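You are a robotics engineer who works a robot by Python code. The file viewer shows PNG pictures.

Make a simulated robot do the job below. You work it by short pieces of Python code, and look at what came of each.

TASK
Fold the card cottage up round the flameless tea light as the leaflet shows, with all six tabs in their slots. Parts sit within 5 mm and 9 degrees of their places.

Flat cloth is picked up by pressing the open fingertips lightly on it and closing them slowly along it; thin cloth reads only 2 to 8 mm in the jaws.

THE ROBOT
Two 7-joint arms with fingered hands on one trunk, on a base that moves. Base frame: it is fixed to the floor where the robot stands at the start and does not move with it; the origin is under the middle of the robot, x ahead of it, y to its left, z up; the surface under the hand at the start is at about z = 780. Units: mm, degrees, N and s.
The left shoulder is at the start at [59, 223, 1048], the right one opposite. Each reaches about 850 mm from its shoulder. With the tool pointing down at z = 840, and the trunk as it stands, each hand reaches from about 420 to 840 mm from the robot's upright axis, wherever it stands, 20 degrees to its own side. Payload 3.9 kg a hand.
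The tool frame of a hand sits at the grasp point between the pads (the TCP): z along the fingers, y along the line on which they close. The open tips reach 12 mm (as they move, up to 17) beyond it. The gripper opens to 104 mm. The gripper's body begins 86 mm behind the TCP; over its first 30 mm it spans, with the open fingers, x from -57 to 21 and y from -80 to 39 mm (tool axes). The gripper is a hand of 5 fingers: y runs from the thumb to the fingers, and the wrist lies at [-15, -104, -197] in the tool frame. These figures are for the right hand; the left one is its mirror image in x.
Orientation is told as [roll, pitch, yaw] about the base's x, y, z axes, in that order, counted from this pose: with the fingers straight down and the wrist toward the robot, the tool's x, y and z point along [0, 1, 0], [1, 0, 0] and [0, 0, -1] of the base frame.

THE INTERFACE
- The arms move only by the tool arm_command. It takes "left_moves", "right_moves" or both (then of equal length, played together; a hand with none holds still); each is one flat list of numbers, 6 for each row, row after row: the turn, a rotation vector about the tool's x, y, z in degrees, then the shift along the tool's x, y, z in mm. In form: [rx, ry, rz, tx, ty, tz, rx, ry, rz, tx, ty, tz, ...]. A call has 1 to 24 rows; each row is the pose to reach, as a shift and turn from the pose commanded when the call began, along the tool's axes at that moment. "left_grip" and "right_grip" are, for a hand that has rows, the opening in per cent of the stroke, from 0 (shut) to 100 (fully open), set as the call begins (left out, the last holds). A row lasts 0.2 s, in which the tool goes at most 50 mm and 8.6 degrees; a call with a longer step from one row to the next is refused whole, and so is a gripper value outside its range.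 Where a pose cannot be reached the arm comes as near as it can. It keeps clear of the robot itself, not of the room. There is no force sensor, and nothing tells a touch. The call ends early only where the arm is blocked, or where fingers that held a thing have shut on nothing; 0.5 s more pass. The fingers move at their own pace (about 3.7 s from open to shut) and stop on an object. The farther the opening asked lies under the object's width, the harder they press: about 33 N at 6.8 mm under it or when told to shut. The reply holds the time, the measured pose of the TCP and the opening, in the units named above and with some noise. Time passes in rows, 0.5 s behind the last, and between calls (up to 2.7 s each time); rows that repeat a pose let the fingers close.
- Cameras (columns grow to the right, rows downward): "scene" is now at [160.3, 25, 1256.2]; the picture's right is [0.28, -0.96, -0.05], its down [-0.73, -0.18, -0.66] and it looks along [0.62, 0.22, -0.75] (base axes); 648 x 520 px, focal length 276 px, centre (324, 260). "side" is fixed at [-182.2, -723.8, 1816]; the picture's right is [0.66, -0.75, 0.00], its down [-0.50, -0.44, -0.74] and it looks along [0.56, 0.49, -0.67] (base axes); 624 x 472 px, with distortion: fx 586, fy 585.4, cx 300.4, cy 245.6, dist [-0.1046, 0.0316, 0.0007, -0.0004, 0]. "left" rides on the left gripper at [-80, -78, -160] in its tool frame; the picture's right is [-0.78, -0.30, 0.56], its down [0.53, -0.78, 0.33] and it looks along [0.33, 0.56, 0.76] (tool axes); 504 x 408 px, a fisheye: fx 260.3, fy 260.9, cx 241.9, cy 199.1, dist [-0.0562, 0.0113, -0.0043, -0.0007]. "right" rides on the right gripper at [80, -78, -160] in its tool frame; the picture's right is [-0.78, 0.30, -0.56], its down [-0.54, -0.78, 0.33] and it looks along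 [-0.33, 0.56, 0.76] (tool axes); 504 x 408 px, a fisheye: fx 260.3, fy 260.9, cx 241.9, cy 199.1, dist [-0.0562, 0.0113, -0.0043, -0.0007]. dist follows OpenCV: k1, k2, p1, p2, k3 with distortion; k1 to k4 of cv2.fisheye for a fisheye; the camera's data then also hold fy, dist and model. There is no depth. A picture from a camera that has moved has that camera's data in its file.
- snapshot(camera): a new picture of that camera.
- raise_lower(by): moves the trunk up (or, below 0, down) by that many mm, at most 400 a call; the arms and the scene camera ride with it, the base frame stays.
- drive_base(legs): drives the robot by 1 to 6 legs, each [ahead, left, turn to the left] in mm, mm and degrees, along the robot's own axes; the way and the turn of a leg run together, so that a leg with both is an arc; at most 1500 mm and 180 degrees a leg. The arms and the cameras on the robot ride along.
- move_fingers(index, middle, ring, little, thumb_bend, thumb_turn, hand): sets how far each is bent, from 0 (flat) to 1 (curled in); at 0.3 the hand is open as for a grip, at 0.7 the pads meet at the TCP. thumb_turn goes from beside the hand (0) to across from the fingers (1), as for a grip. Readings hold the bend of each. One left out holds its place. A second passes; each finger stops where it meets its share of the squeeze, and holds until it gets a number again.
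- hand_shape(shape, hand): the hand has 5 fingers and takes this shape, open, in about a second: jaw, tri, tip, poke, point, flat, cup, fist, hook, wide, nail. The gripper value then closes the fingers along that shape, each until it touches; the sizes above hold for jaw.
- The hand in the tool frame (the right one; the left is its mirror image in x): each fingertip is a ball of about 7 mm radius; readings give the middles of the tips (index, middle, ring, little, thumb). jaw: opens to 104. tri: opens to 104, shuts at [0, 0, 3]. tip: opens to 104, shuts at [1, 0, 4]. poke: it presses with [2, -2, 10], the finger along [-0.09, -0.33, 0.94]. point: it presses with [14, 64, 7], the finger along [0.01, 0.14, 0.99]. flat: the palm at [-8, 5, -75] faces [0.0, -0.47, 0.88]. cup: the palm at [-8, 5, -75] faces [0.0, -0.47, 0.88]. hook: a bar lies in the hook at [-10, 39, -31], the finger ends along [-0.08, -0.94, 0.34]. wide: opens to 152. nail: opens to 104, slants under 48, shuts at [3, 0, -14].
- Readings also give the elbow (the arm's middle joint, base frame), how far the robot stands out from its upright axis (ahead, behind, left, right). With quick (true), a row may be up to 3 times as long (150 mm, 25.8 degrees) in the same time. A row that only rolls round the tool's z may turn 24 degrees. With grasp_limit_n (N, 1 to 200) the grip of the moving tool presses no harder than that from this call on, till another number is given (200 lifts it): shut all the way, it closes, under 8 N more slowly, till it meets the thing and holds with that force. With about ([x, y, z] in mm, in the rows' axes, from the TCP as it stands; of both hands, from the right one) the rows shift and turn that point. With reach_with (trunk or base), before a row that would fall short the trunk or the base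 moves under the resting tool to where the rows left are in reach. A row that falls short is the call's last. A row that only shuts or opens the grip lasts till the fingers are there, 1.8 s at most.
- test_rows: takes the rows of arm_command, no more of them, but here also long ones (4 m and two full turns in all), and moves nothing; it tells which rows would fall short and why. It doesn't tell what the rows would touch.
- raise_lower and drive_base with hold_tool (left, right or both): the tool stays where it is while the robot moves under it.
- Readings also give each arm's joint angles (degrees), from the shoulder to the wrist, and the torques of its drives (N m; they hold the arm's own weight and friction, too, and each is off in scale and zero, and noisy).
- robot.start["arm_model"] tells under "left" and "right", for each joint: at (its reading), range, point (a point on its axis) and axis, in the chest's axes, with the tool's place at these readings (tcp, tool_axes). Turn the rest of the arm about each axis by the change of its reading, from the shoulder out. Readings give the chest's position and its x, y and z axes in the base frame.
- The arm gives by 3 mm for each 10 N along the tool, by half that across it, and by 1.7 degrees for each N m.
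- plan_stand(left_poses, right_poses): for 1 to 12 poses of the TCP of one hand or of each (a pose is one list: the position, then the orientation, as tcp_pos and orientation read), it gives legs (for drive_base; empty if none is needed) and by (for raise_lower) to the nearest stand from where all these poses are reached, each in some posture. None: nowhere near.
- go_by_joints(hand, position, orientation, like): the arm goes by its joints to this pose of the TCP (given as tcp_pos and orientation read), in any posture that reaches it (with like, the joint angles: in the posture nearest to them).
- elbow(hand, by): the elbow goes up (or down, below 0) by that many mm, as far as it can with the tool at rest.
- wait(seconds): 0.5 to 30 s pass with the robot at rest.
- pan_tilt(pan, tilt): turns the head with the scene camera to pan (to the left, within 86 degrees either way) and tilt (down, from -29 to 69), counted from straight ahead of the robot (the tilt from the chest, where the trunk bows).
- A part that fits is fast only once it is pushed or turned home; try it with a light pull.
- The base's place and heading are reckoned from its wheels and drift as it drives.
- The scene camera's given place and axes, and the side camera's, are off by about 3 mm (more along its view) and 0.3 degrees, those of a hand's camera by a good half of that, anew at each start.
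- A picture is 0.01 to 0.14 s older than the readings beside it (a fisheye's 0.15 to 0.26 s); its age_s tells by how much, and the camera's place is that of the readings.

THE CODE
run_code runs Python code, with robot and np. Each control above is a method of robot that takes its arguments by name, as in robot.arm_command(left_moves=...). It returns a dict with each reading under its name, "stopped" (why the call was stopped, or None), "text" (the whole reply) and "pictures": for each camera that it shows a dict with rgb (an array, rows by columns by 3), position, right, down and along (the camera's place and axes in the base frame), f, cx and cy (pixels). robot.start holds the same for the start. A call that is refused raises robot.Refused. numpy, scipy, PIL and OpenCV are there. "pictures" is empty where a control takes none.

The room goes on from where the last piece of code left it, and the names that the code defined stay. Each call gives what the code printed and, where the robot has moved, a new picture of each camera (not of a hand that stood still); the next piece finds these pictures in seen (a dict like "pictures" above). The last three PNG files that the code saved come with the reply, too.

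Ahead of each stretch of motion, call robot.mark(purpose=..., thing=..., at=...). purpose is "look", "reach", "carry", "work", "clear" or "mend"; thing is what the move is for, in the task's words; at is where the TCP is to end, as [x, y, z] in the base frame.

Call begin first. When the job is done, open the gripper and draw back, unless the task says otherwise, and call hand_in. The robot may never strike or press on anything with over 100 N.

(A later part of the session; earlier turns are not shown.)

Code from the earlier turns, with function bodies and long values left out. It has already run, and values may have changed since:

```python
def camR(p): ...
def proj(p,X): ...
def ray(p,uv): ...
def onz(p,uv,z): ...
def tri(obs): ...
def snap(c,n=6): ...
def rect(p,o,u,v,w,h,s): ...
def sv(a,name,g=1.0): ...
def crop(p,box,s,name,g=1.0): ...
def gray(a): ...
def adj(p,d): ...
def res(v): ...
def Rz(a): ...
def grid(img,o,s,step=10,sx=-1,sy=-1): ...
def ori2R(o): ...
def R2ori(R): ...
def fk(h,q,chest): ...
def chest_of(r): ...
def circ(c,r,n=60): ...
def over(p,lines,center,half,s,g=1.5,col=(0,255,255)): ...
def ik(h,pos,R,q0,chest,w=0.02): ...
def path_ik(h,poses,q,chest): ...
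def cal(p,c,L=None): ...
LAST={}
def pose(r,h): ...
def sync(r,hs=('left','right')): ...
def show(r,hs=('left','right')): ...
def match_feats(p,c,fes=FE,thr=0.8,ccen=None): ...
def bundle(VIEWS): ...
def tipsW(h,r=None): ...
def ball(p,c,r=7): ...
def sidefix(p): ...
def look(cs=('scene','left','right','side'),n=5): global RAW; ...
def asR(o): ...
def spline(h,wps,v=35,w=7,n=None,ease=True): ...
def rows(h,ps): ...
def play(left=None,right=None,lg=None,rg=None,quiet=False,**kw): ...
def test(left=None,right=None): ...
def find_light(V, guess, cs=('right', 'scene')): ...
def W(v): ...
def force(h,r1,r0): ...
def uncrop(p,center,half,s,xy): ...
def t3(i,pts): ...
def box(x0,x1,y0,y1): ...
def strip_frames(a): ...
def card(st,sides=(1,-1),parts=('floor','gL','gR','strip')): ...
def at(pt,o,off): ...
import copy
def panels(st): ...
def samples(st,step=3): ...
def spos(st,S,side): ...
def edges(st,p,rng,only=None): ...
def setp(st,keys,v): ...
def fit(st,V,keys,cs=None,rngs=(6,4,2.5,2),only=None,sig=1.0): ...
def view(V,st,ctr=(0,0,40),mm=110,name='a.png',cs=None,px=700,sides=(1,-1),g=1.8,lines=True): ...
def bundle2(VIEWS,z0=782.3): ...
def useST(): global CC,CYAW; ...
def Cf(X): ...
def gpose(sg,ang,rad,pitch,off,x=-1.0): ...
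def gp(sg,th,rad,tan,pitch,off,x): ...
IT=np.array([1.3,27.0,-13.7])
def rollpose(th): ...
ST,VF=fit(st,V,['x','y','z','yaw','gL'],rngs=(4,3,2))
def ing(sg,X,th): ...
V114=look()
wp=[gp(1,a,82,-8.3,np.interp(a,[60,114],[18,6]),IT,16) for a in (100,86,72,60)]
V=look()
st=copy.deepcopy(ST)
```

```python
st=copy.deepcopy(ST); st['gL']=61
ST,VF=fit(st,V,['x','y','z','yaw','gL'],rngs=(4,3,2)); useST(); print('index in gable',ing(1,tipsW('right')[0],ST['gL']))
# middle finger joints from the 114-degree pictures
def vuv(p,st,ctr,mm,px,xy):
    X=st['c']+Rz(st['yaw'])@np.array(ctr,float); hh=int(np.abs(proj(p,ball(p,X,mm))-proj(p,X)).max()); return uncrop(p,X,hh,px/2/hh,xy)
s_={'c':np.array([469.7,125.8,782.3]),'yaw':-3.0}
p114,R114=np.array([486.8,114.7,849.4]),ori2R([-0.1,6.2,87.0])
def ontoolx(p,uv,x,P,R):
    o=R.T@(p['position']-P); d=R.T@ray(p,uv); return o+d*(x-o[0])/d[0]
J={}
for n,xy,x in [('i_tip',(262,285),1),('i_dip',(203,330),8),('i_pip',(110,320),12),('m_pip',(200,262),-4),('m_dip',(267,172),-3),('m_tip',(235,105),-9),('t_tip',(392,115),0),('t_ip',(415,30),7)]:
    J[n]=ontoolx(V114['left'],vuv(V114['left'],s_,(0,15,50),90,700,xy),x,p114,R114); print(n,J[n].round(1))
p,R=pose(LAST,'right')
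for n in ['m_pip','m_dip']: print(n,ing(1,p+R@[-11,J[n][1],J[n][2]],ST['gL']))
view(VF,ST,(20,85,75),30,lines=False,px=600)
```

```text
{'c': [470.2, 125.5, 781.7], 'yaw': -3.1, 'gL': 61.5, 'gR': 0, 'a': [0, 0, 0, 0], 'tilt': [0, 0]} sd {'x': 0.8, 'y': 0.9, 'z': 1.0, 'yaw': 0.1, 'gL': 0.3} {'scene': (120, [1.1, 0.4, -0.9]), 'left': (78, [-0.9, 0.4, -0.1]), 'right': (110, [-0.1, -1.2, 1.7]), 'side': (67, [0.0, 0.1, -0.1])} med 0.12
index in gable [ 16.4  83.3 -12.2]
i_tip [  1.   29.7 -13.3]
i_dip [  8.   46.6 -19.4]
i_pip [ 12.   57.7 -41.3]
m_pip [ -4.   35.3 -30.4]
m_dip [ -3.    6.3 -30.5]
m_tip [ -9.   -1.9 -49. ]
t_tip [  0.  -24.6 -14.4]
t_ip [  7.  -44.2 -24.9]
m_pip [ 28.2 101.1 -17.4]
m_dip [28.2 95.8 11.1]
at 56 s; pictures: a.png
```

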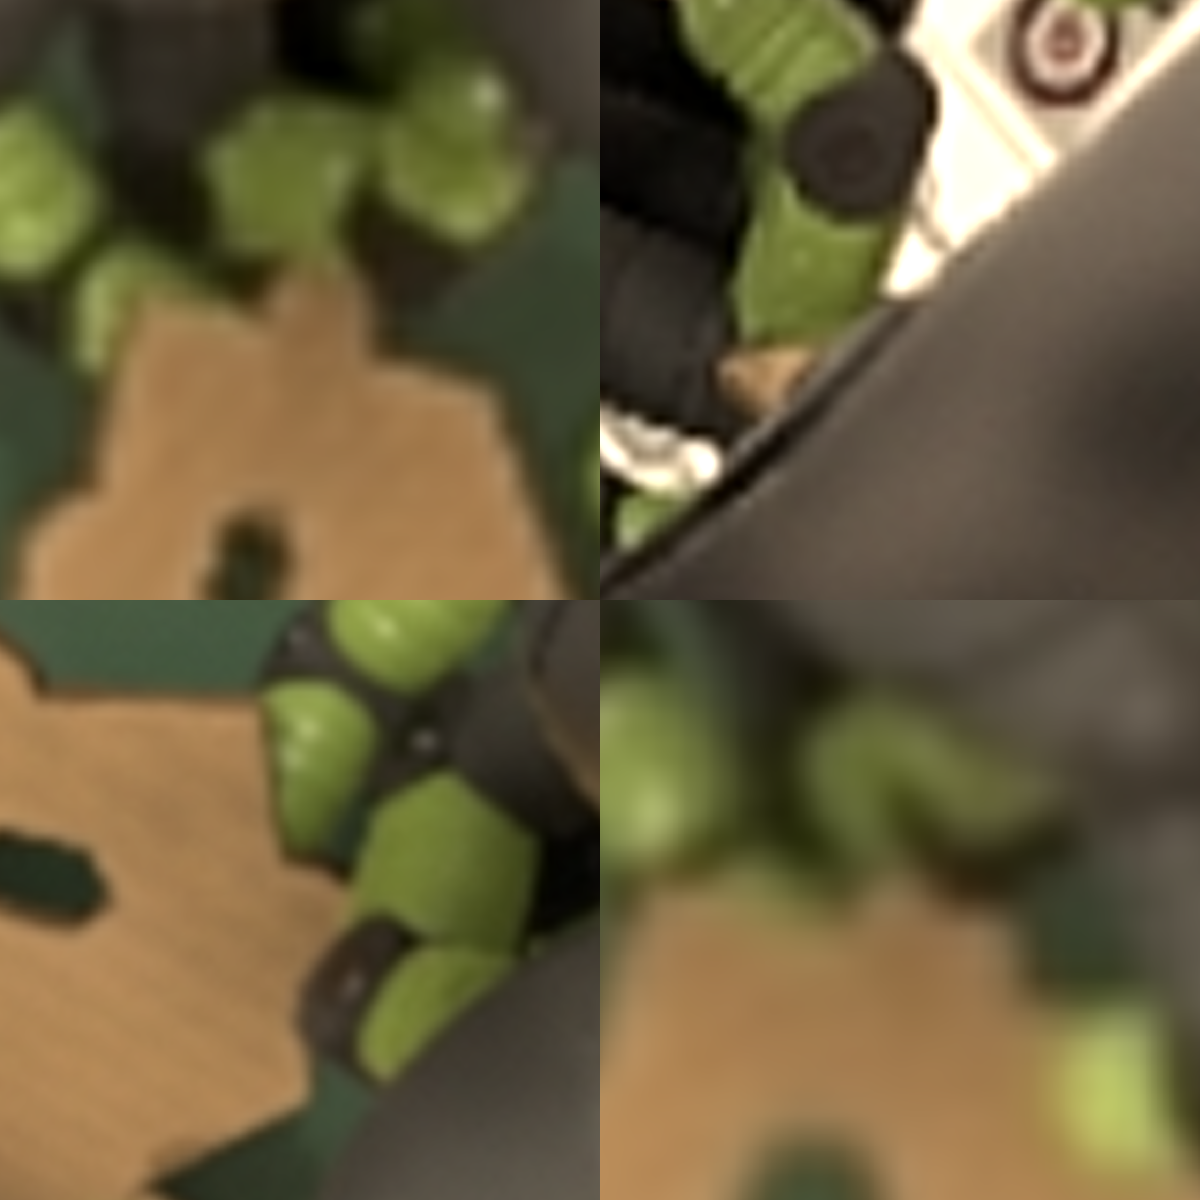

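```python
wp=[gp(1,60,85.5,-8.3,20,IT,20),gp(1,60,85,-8.3,20,IT,24)]
robot.mark(purpose='work',thing='left gable of the card cottage',at=list(wp[-1][0]))
r=play(right=spline('right',wp,n=3))
V=look(); st=copy.deepcopy(ST)
view(V,st,(0,45,50),90)
```

```text
t 56.7 stopped None
right [498.1, 188.6, 846.1] [-0.1, 20.0, 86.9] open 40.4 q [93.0, 18.1, -76.0, 81.7, 82.2, -83.7, -2.3] 
   tips [[0.8, 26.9, -13.8], [-8.6, -3.7, -47.5], [-24.7, -7.6, -54.1], [-36.7, -8.5, -61.2], [0.5, -26.9, -14.0]] bend [0.65, 0.93, 0.95, 0.96, 0.43, 1.0] 
   tau [16.99, 1.26, 5.06, 1.94, -0.02, 0.4, 0.05] cmd [499.  188.7 846.9]
at 57 s; pictures: scene, right, side, a.png
```

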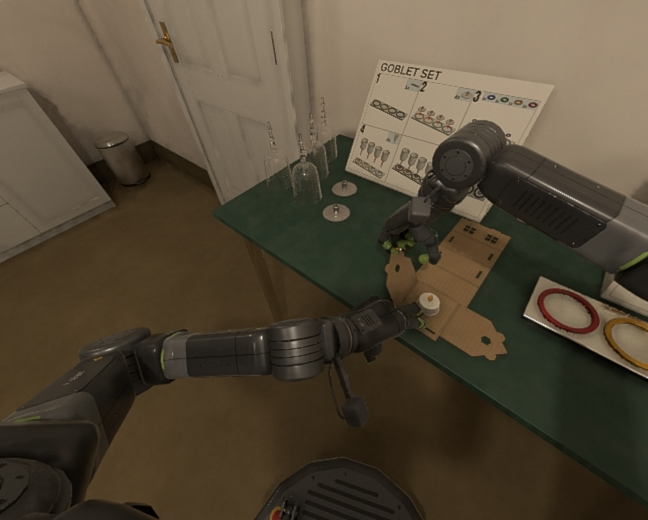

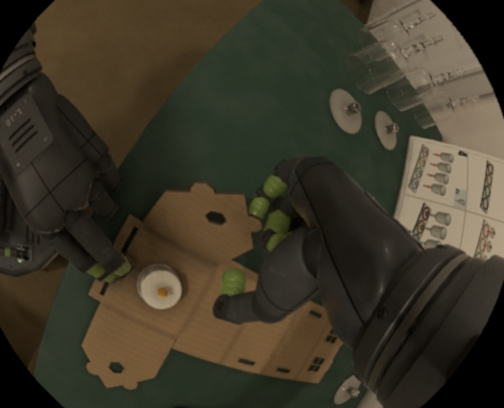

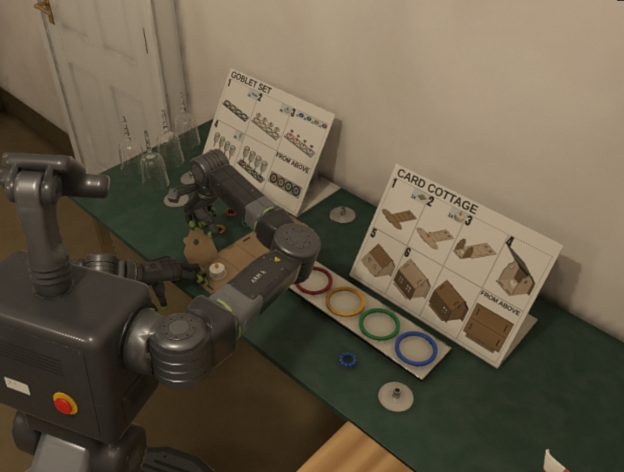

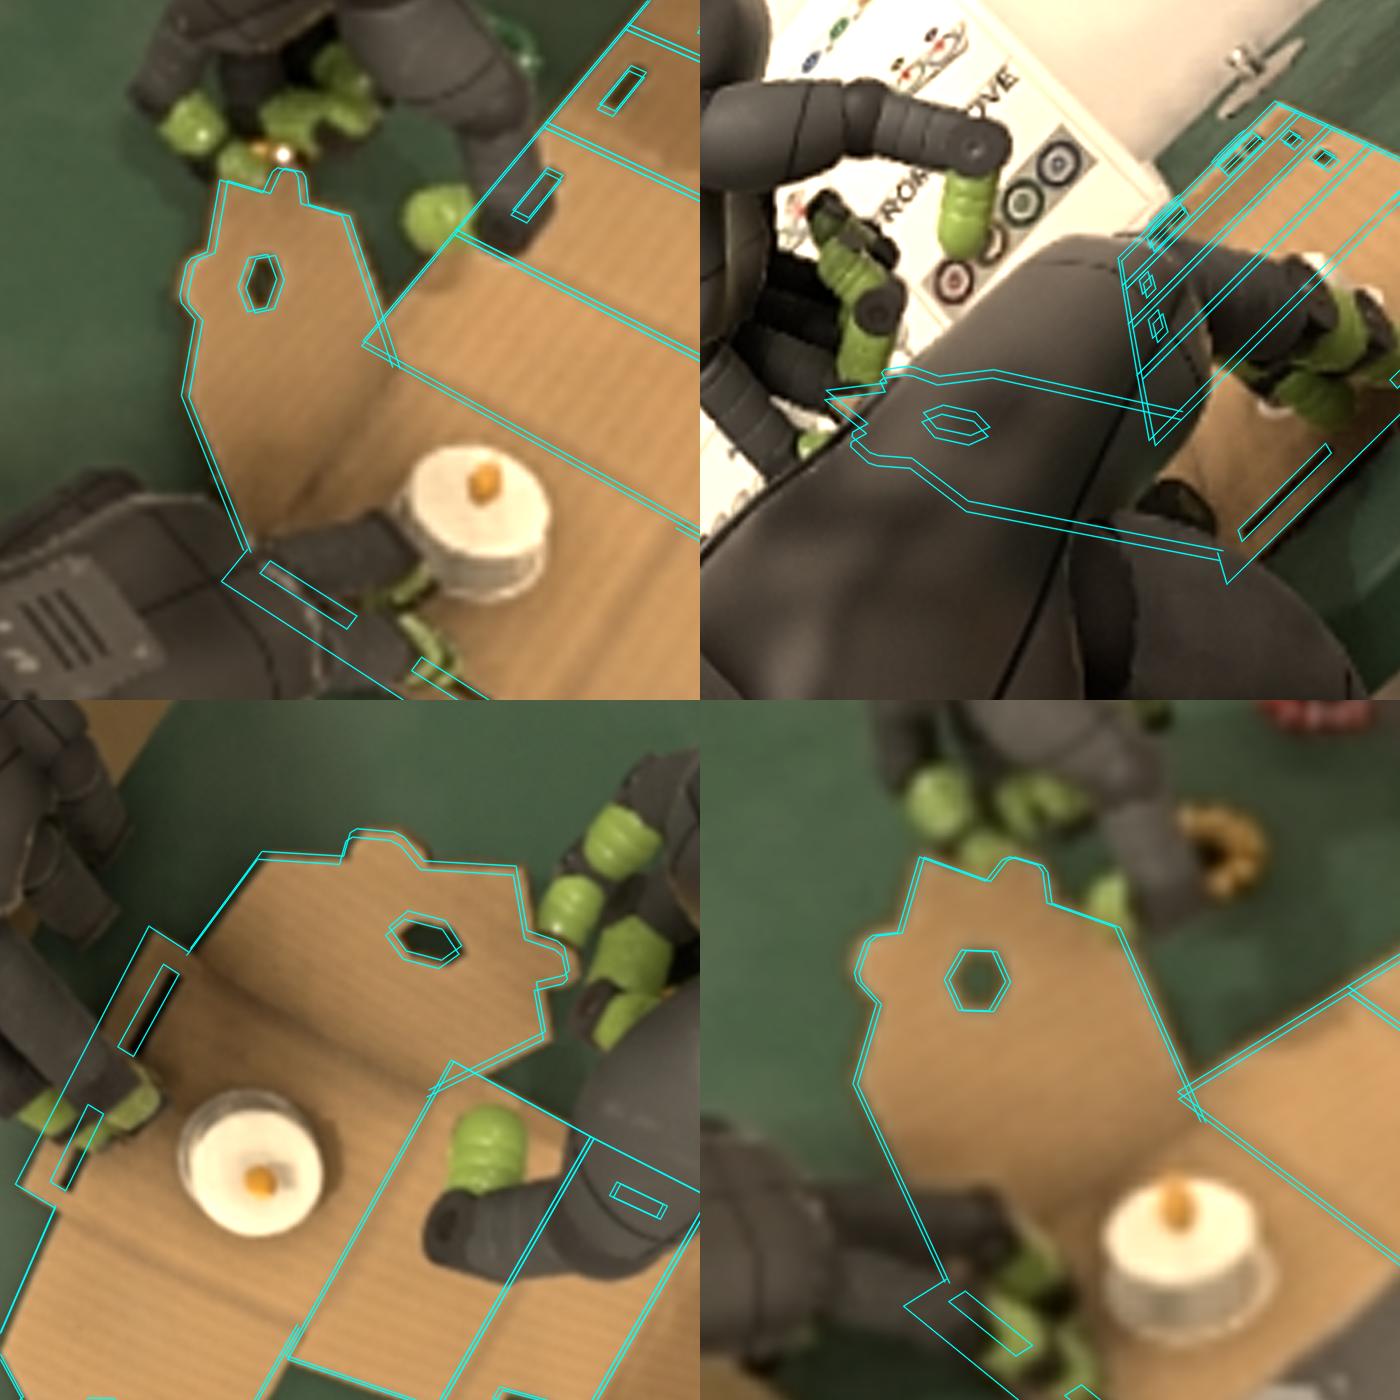

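```python
wp=[gp(1,51,84,-8.3,26,IT,24)]
robot.mark(purpose='work',thing='left gable of the card cottage',at=list(wp[-1][0]))
r=play(right=spline('right',wp,n=3))
V=look(); st=copy.deepcopy(ST)
view(V,st,(0,55,50),90)
```

```text
t 57.6 stopped None
right [498.7, 198.2, 841.8] [0.3, 26.0, 87.0] open 40.4 q [94.4, 12.4, -78.0, 73.9, 82.8, -87.8, -3.8] 
   tips [[0.8, 26.9, -13.8], [-8.6, -3.7, -47.5], [-24.7, -7.6, -54.1], [-36.7, -8.5, -61.2], [0.5, -26.9, -14.0]] bend [0.65, 0.93, 0.95, 0.96, 0.43, 1.0] 
   tau [17.24, 0.12, 4.88, 1.75, -0.04, 0.33, 0.05] cmd [499.5 198.1 840.7]
at 58 s; pictures: scene, right, side, a.png
```

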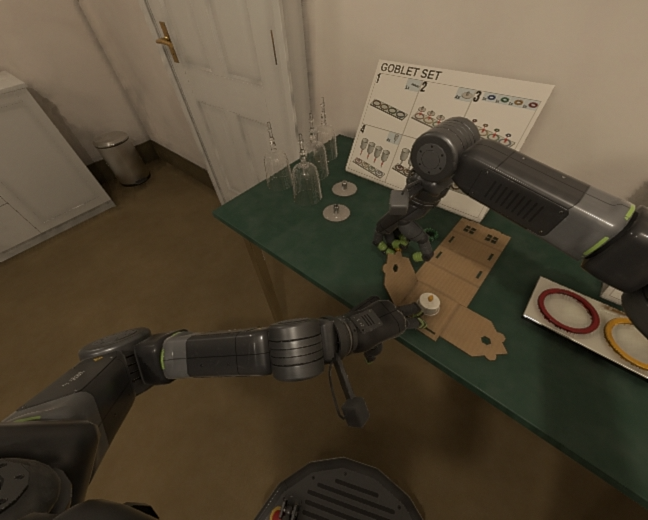

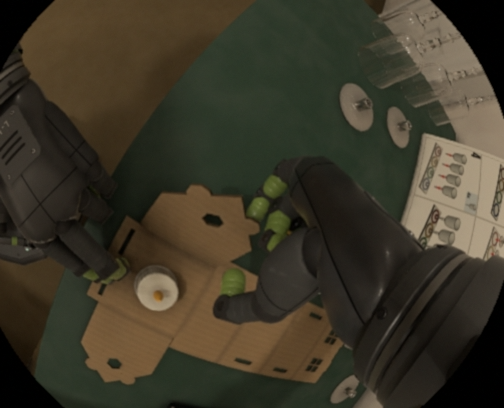

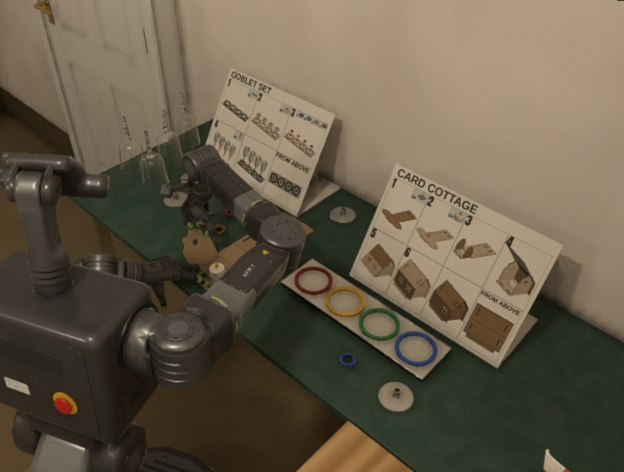

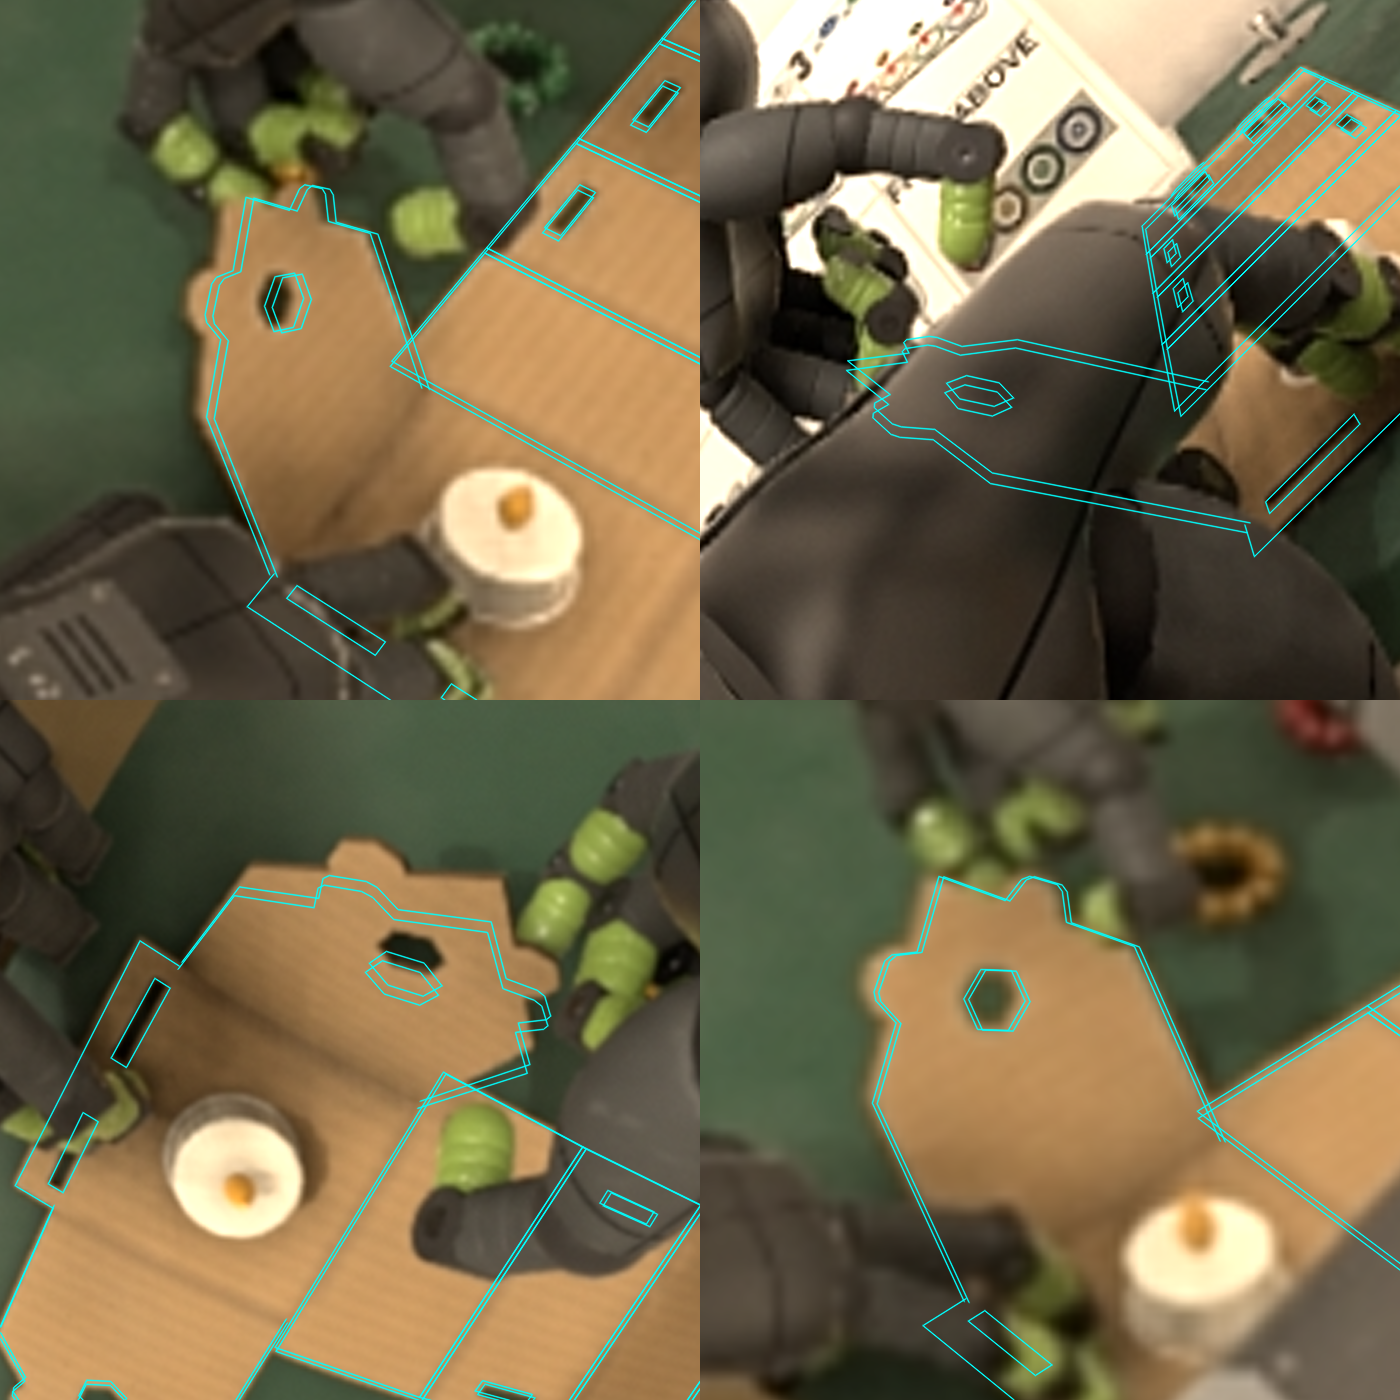

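```python
st=copy.deepcopy(ST); st['gL']=55
ST,VF=fit(st,V,['x','y','z','yaw','gL'],rngs=(4,3,2)); useST(); print('index in gable',ing(1,tipsW('right')[0],ST['gL']))
view(VF,ST,(20,95,65),35,px=600)
V2=look(); print(np.abs(V2['right']['rgb']-V['right']['rgb']).mean())
```

```text
{'c': [469.8, 125.4, 782.9], 'yaw': -3.1, 'gL': 55.8, 'gR': 0, 'a': [0, 0, 0, 0], 'tilt': [0, 0]} sd {'x': 0.9, 'y': 0.9, 'z': 0.8, 'yaw': 0.1, 'gL': 0.4} {'scene': (140, [0.3, 0.7, -0.1]), 'left': (75, [-1.9, 0.0, 0.3]), 'right': (102, [0.5, -1.4, -0.1]), 'side': (71, [0.2, 0.2, -0.1])} med 0.27
index in gable [ 24.1  84.2 -14.8]
0.390036570183629
at 58 s; pictures: a.png
```

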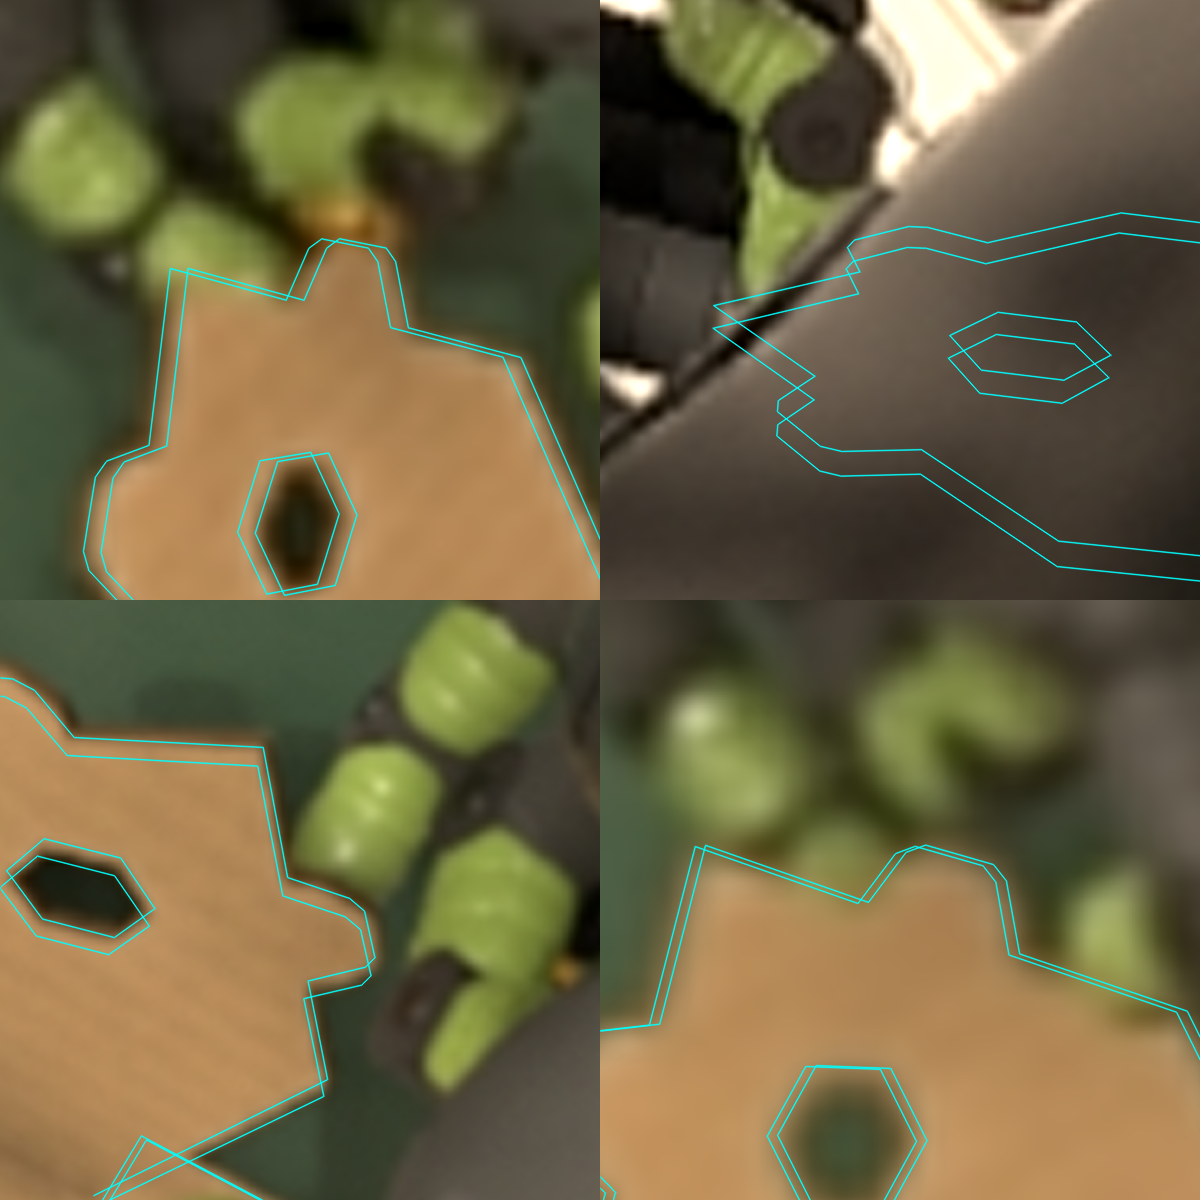

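```python
def gl(a): return gp(1,a,np.interp(a,[50,90],[84,82.5]),-8.3,np.interp(a,[51,90,122],[26,17,4]),IT,23)
wp=[gl(a) for a in (65,80,95,110,122)]
robot.mark(purpose='work',thing='left gable of the card cottage',at=list(wp[-1][0]))
r=play(right=spline('right',wp,n=11))
V122=look(); st=copy.deepcopy(ST); st['gL']=122; view(V122,st,(0,15,50),90,name='b.png')
r=robot.wait(seconds=5); show(r)
robot.mark(purpose='work',thing='left gable of the card cottage',at=list(gl(72)[0]))
r=play(right=spline('right',[gl(a) for a in (110,97,85,72)],n=8))
V=look(); st['gL']=73; view(V,st,(0,40,50),90)
```

```text
t 60.3 stopped None
right [492.8, 104.2, 843.6] [0.2, 4.2, 86.9] open 40.5 q [83.8, 41.9, -68.7, 105.8, 83.5, -70.2, -3.8] 
   tips [[0.8, 26.9, -13.8], [-8.6, -3.7, -47.5], [-24.7, -7.6, -54.1], [-36.7, -8.5, -61.2], [0.5, -26.9, -14.0]] bend [0.64, 0.93, 0.95, 0.96, 0.43, 1.0] 
   tau [14.18, 2.7, 5.24, 1.73, 0.17, 0.4, 0.1] cmd [493.  104.5 843.7]
t 65.3 stopped None
left [377.2, 144.2, 768.6] [0.3, -23.3, -22.4] open 101.4 q [45.1, 37.3, -64.8, 133.4, 13.9, -58.0, 40.2] 
   tips [[-9.5, 59.7, 2.5], [9.4, 58.5, 4.3], [25.1, -6.7, -54.7], [36.2, -8.3, -61.9], [0.4, -59.9, 2.2]] bend [0.31, 0.3, 0.95, 0.96, 0.3, 0.97] 
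   tau [5.45, 4.03, 1.97, 1.32, 0.33, -0.94, -0.08] cmd [376.8 145.3 762.8]
right [492.6, 103.7, 843.8] [0.1, 4.2, 87.0] open 40.5 q [83.8, 42.0, -68.7, 105.9, 83.5, -70.3, -3.8] 
   tips [[0.8, 26.9, -13.8], [-8.6, -3.7, -47.5], [-24.7, -7.6, -54.1], [-36.7, -8.5, -61.2], [0.5, -26.9, -14.0]] bend [0.65, 0.93, 0.95, 0.96, 0.43, 1.0] 
   tau [14.04, 1.87, 5.67, 1.32, 0.03, 0.56, 0.16] cmd [493.  104.5 843.7]
t 67.1 stopped None
right [496.1, 172.1, 852.3] [0.4, 21.1, 86.9] open 39.6 q [94.0, 20.1, -76.2, 84.1, 83.9, -85.1, -1.6] 
   tips [[0.8, 26.9, -13.8], [-8.6, -3.7, -47.5], [-24.7, -7.6, -54.1], [-36.7, -8.5, -61.2], [0.5, -26.9, -14.0]] bend [0.65, 0.93, 0.95, 0.96, 0.43, 1.0] 
   tau [16.74, 1.51, 5.59, 1.63, -0.05, 0.26, 0.07] cmd [496.7 172.5 854.6]
at 67 s; pictures: scene, right, side, b.png, a.png
```

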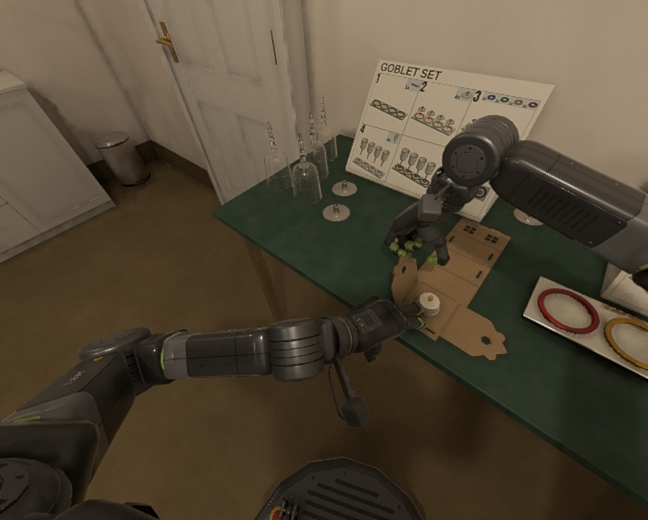

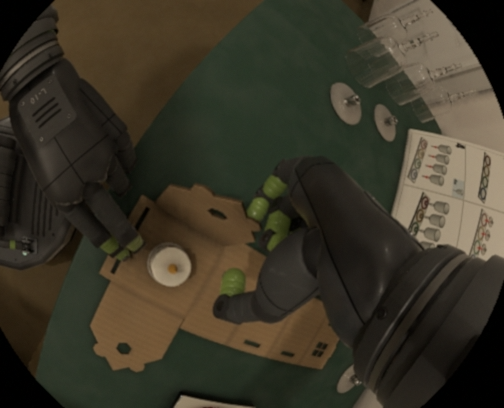

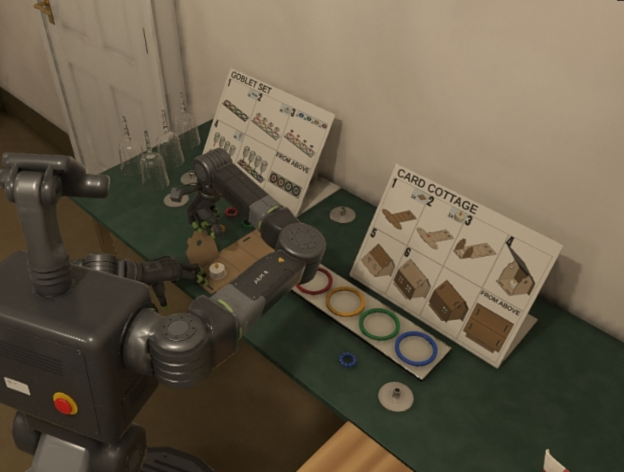

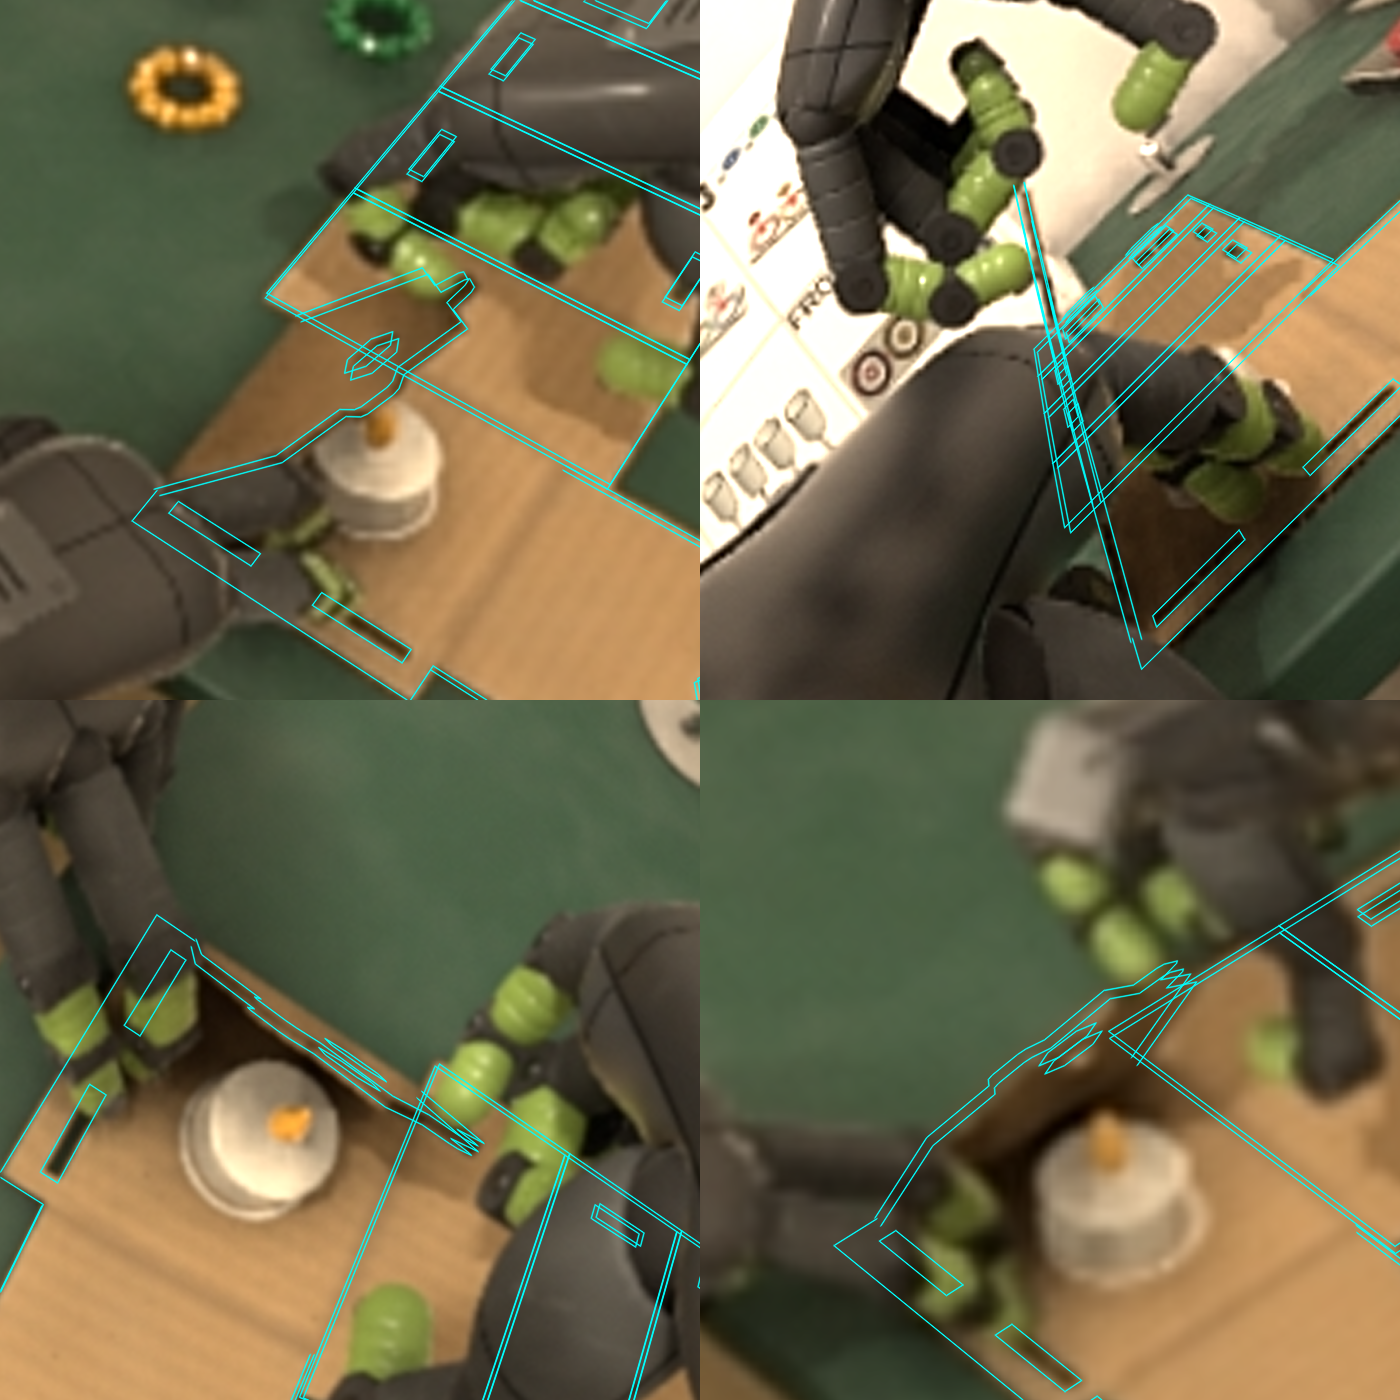

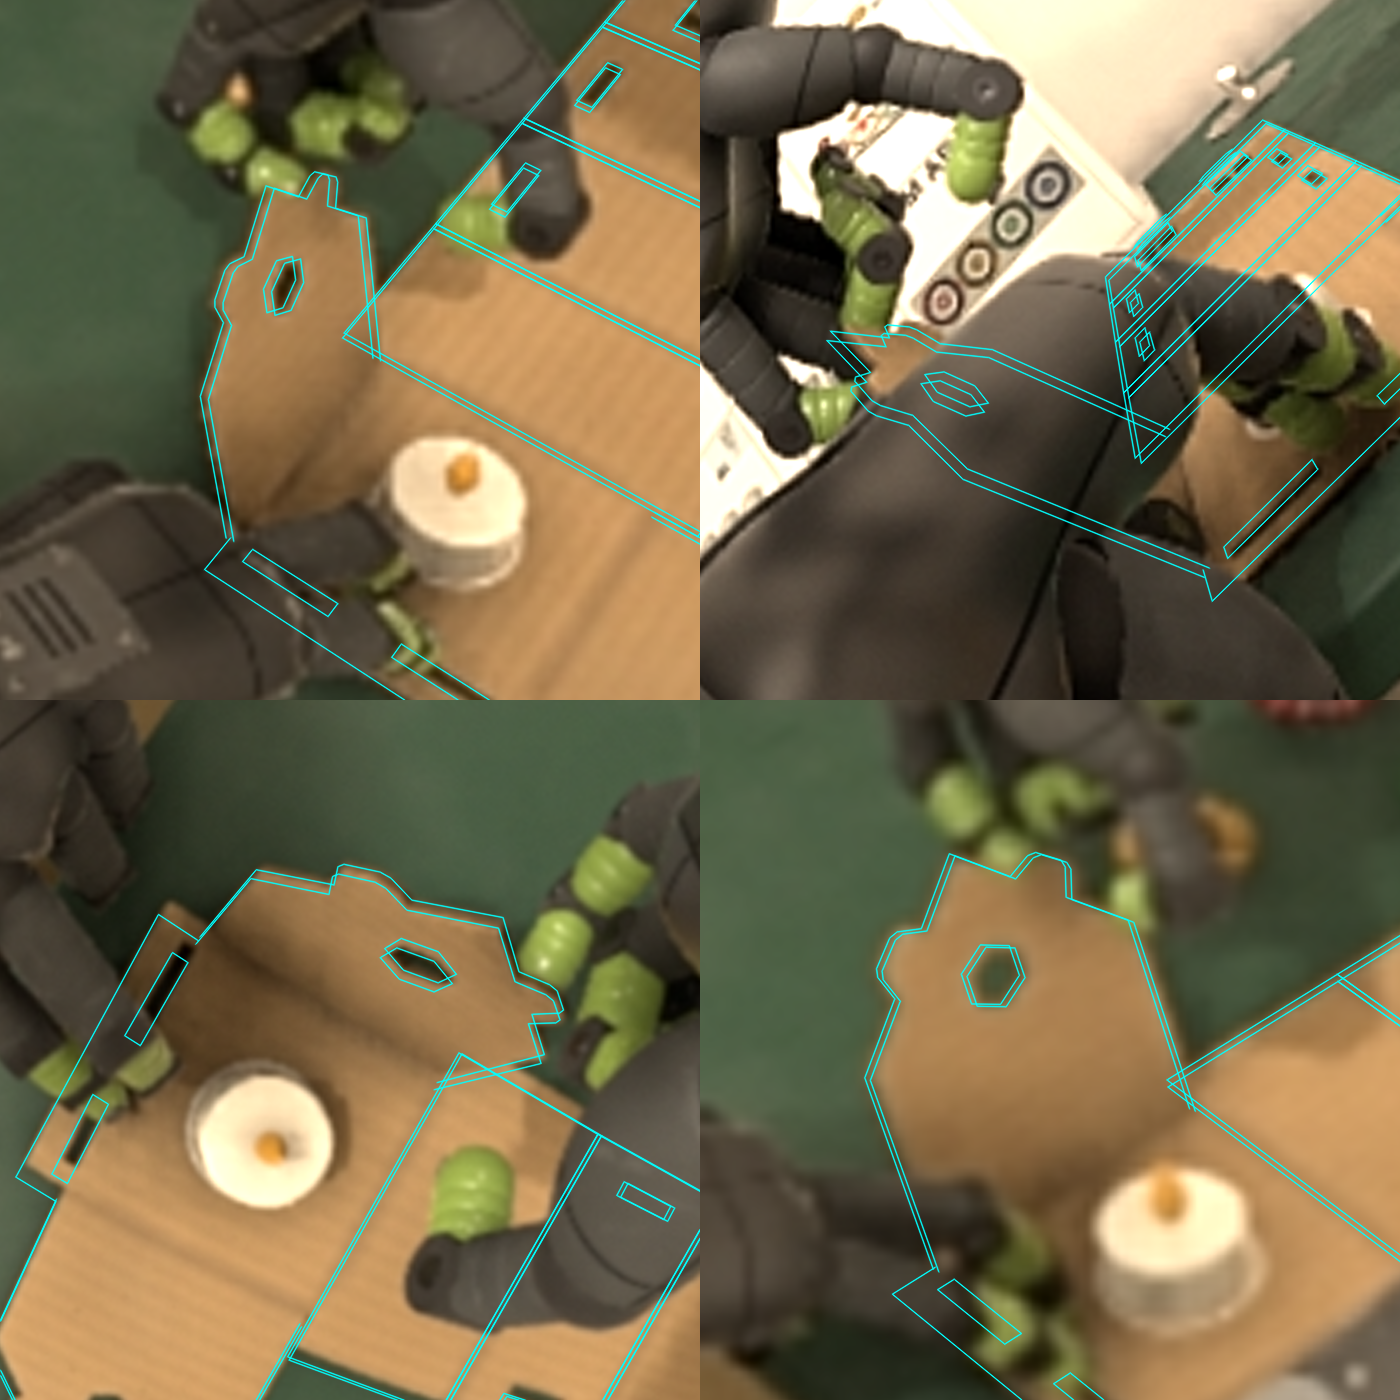

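```python
robot.mark(purpose='clear',thing='left gable of the card cottage',at=list(gl(48)[0]))
r=play(right=spline('right',[gl(a) for a in (60,48)],n=5))
V=look(); st=copy.deepcopy(ST); st['gL']=58
ST,VF=fit(st,V,['x','y','z','yaw','gL']); useST(); print('index in gable',ing(1,tipsW('right')[0],ST['gL']))
view(VF,ST,(0,55,50),90)
```

```text
t 68.5 stopped None
right [498.5, 202.8, 836.3] [0.1, 26.2, 86.9] open 39.6 q [94.5, 11.5, -78.8, 73.2, 82.7, -87.3, -3.6] 
   tips [[0.8, 26.9, -13.8], [-8.6, -3.7, -47.5], [-24.7, -7.6, -54.1], [-36.7, -8.5, -61.2], [0.5, -26.9, -14.0]] bend [0.65, 0.93, 0.95, 0.96, 0.43, 1.0] 
   tau [17.16, 1.0, 5.26, 1.46, 0.0, 0.34, 0.18] cmd [498.2 201.  837.5]
{'c': [470.4, 125.6, 782.0], 'yaw': -3.2, 'gL': 64.4, 'gR': 0, 'a': [0, 0, 0, 0], 'tilt': [0, 0]} sd {'x': 1.1, 'y': 1.0, 'z': 0.9, 'yaw': 0.1, 'gL': 0.4} {'scene': (122, [0.5, 0.9, -0.6]), 'left': (80, [-1.1, 0.1, 0.4]), 'right': (97, [1.3, -2.3, -0.3]), 'side': (76, [-0.6, 0.1, 0.5])} med 0.29
index in gable [ 22.9  77.8 -33.5]
at 69 s; pictures: scene, right, side, a.png
```

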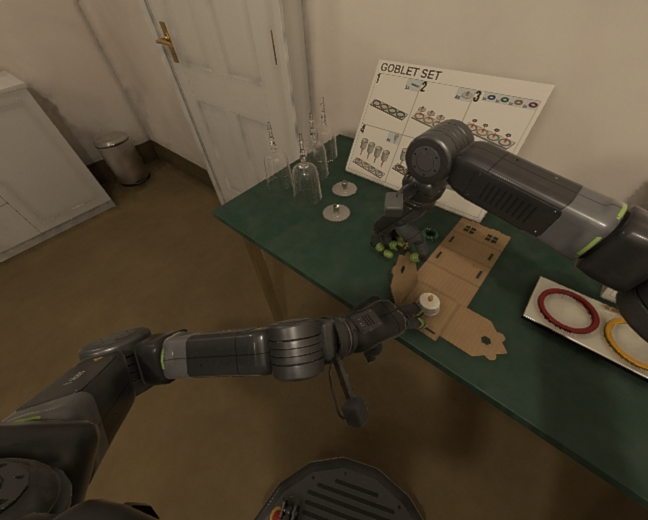

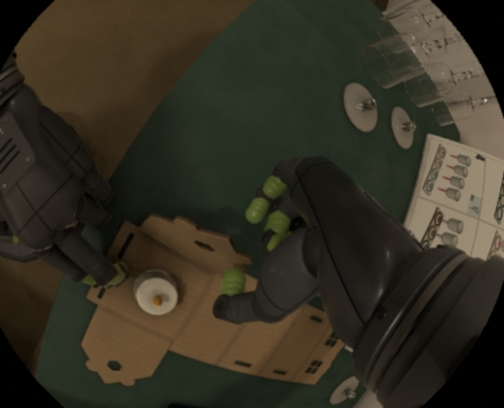

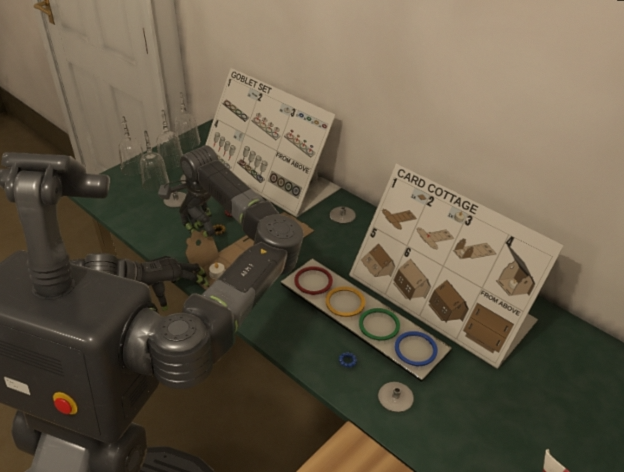

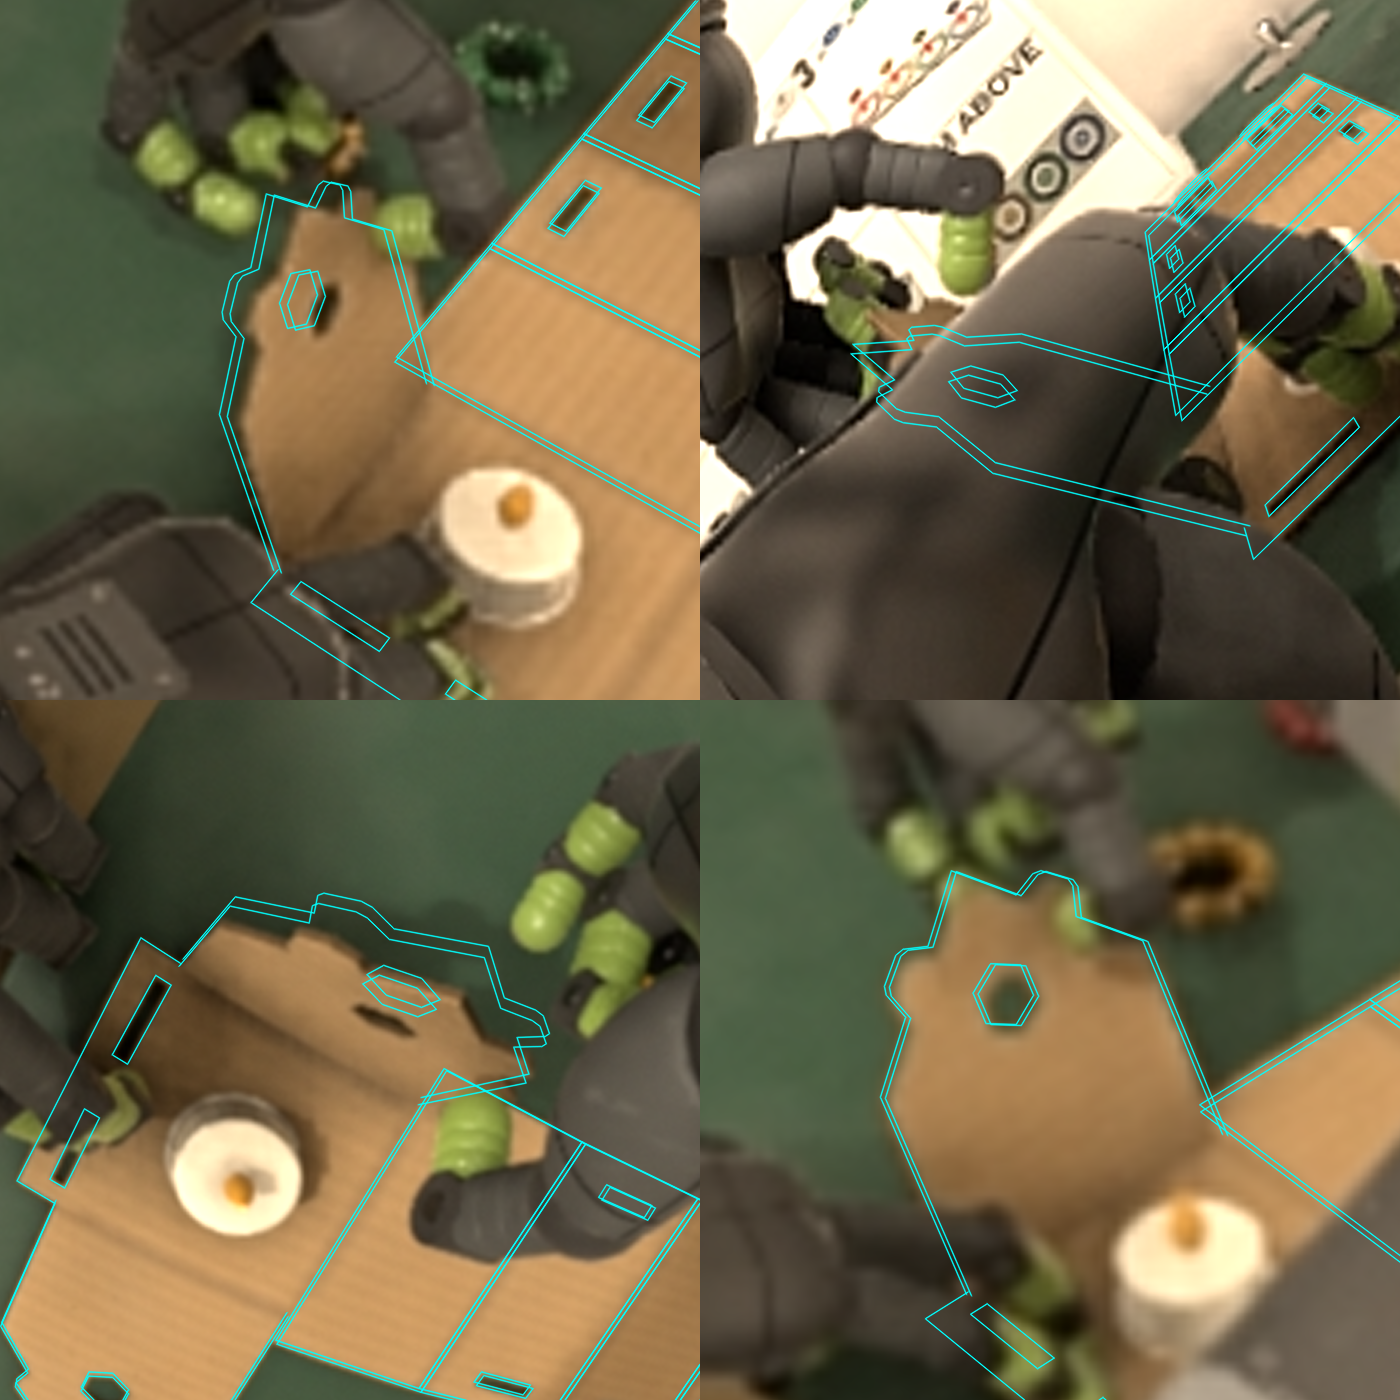

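```python
st=copy.deepcopy(ST); st['gL']=71
ST,VF=fit(st,V,['x','y','z','yaw','gL'],rngs=(4,3,2)); useST()
s2,VF2=fit(ST,V,['x','y','z','yaw'],rngs=(3,2,2),only=['floor','gR','s0','s1','s2','s3'],sig=2)
view(VF2,s2,(0,60,55),62,px=900,cs=['right','scene'])
s3=copy.deepcopy(ST); s3['gL']=122
s3,VF3=fit(s3,V122,['x','y','z','yaw'],rngs=(3,2,2),only=['floor','gR','s0','s1','s2','s3'],sig=2)
view(VF3,s3,(-20,20,45),62,px=900,cs=['right','left'],name='b.png')
view(VF2,s2,(-50,-45,0),22,px=700,cs=['left'],name='c.png',lines=False,g=2.5)
```

```text
{'c': [468.7, 125.2, 781.2], 'yaw': -3.1, 'gL': 70.5, 'gR': 0, 'a': [0, 0, 0, 0], 'tilt': [0, 0]} sd {'x': 1.0, 'y': 0.8, 'z': 0.9, 'yaw': 0.1, 'gL': 0.2} {'scene': (139, [0.3, 0.7, -0.7]), 'left': (88, [-3.6, -0.5, 0.2]), 'right': (127, [0.7, -0.3, 0.7]), 'side': (69, [0.1, 0.1, -0.2])} med 0.29
{'c': [469.3, 125.5, 782.7], 'yaw': -3.3, 'gL': 70.5, 'gR': 0, 'a': [0, 0, 0, 0], 'tilt': [0, 0]} sd {'x': 1.6, 'y': 1.6, 'z': 1.5, 'yaw': 0.2} {'scene': (104, [1.2, 1.5, -1.4]), 'left': (78, [-2.8, -0.2, 0.6]), 'right': (92, [0.3, -1.6, 0.6]), 'side': (42, [0.3, 0.3, -0.0])} med 0.1
{'c': [470.1, 125.5, 782.6], 'yaw': -3.1, 'gL': 122, 'gR': 0, 'a': [0, 0, 0, 0], 'tilt': [0, 0]} sd {'x': 1.7, 'y': 1.4, 'z': 1.5, 'yaw': 0.2} {'scene': (70, [3.9, 0.7, -0.3]), 'left': (82, [-2.9, -0.4, 0.5]), 'right': (33, [-0.1, -0.4, -0.1]), 'side': (73, [-0.0, 0.2, -0.1])} med 0.11
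at 69 s; pictures: a.png, b.png, c.png
```

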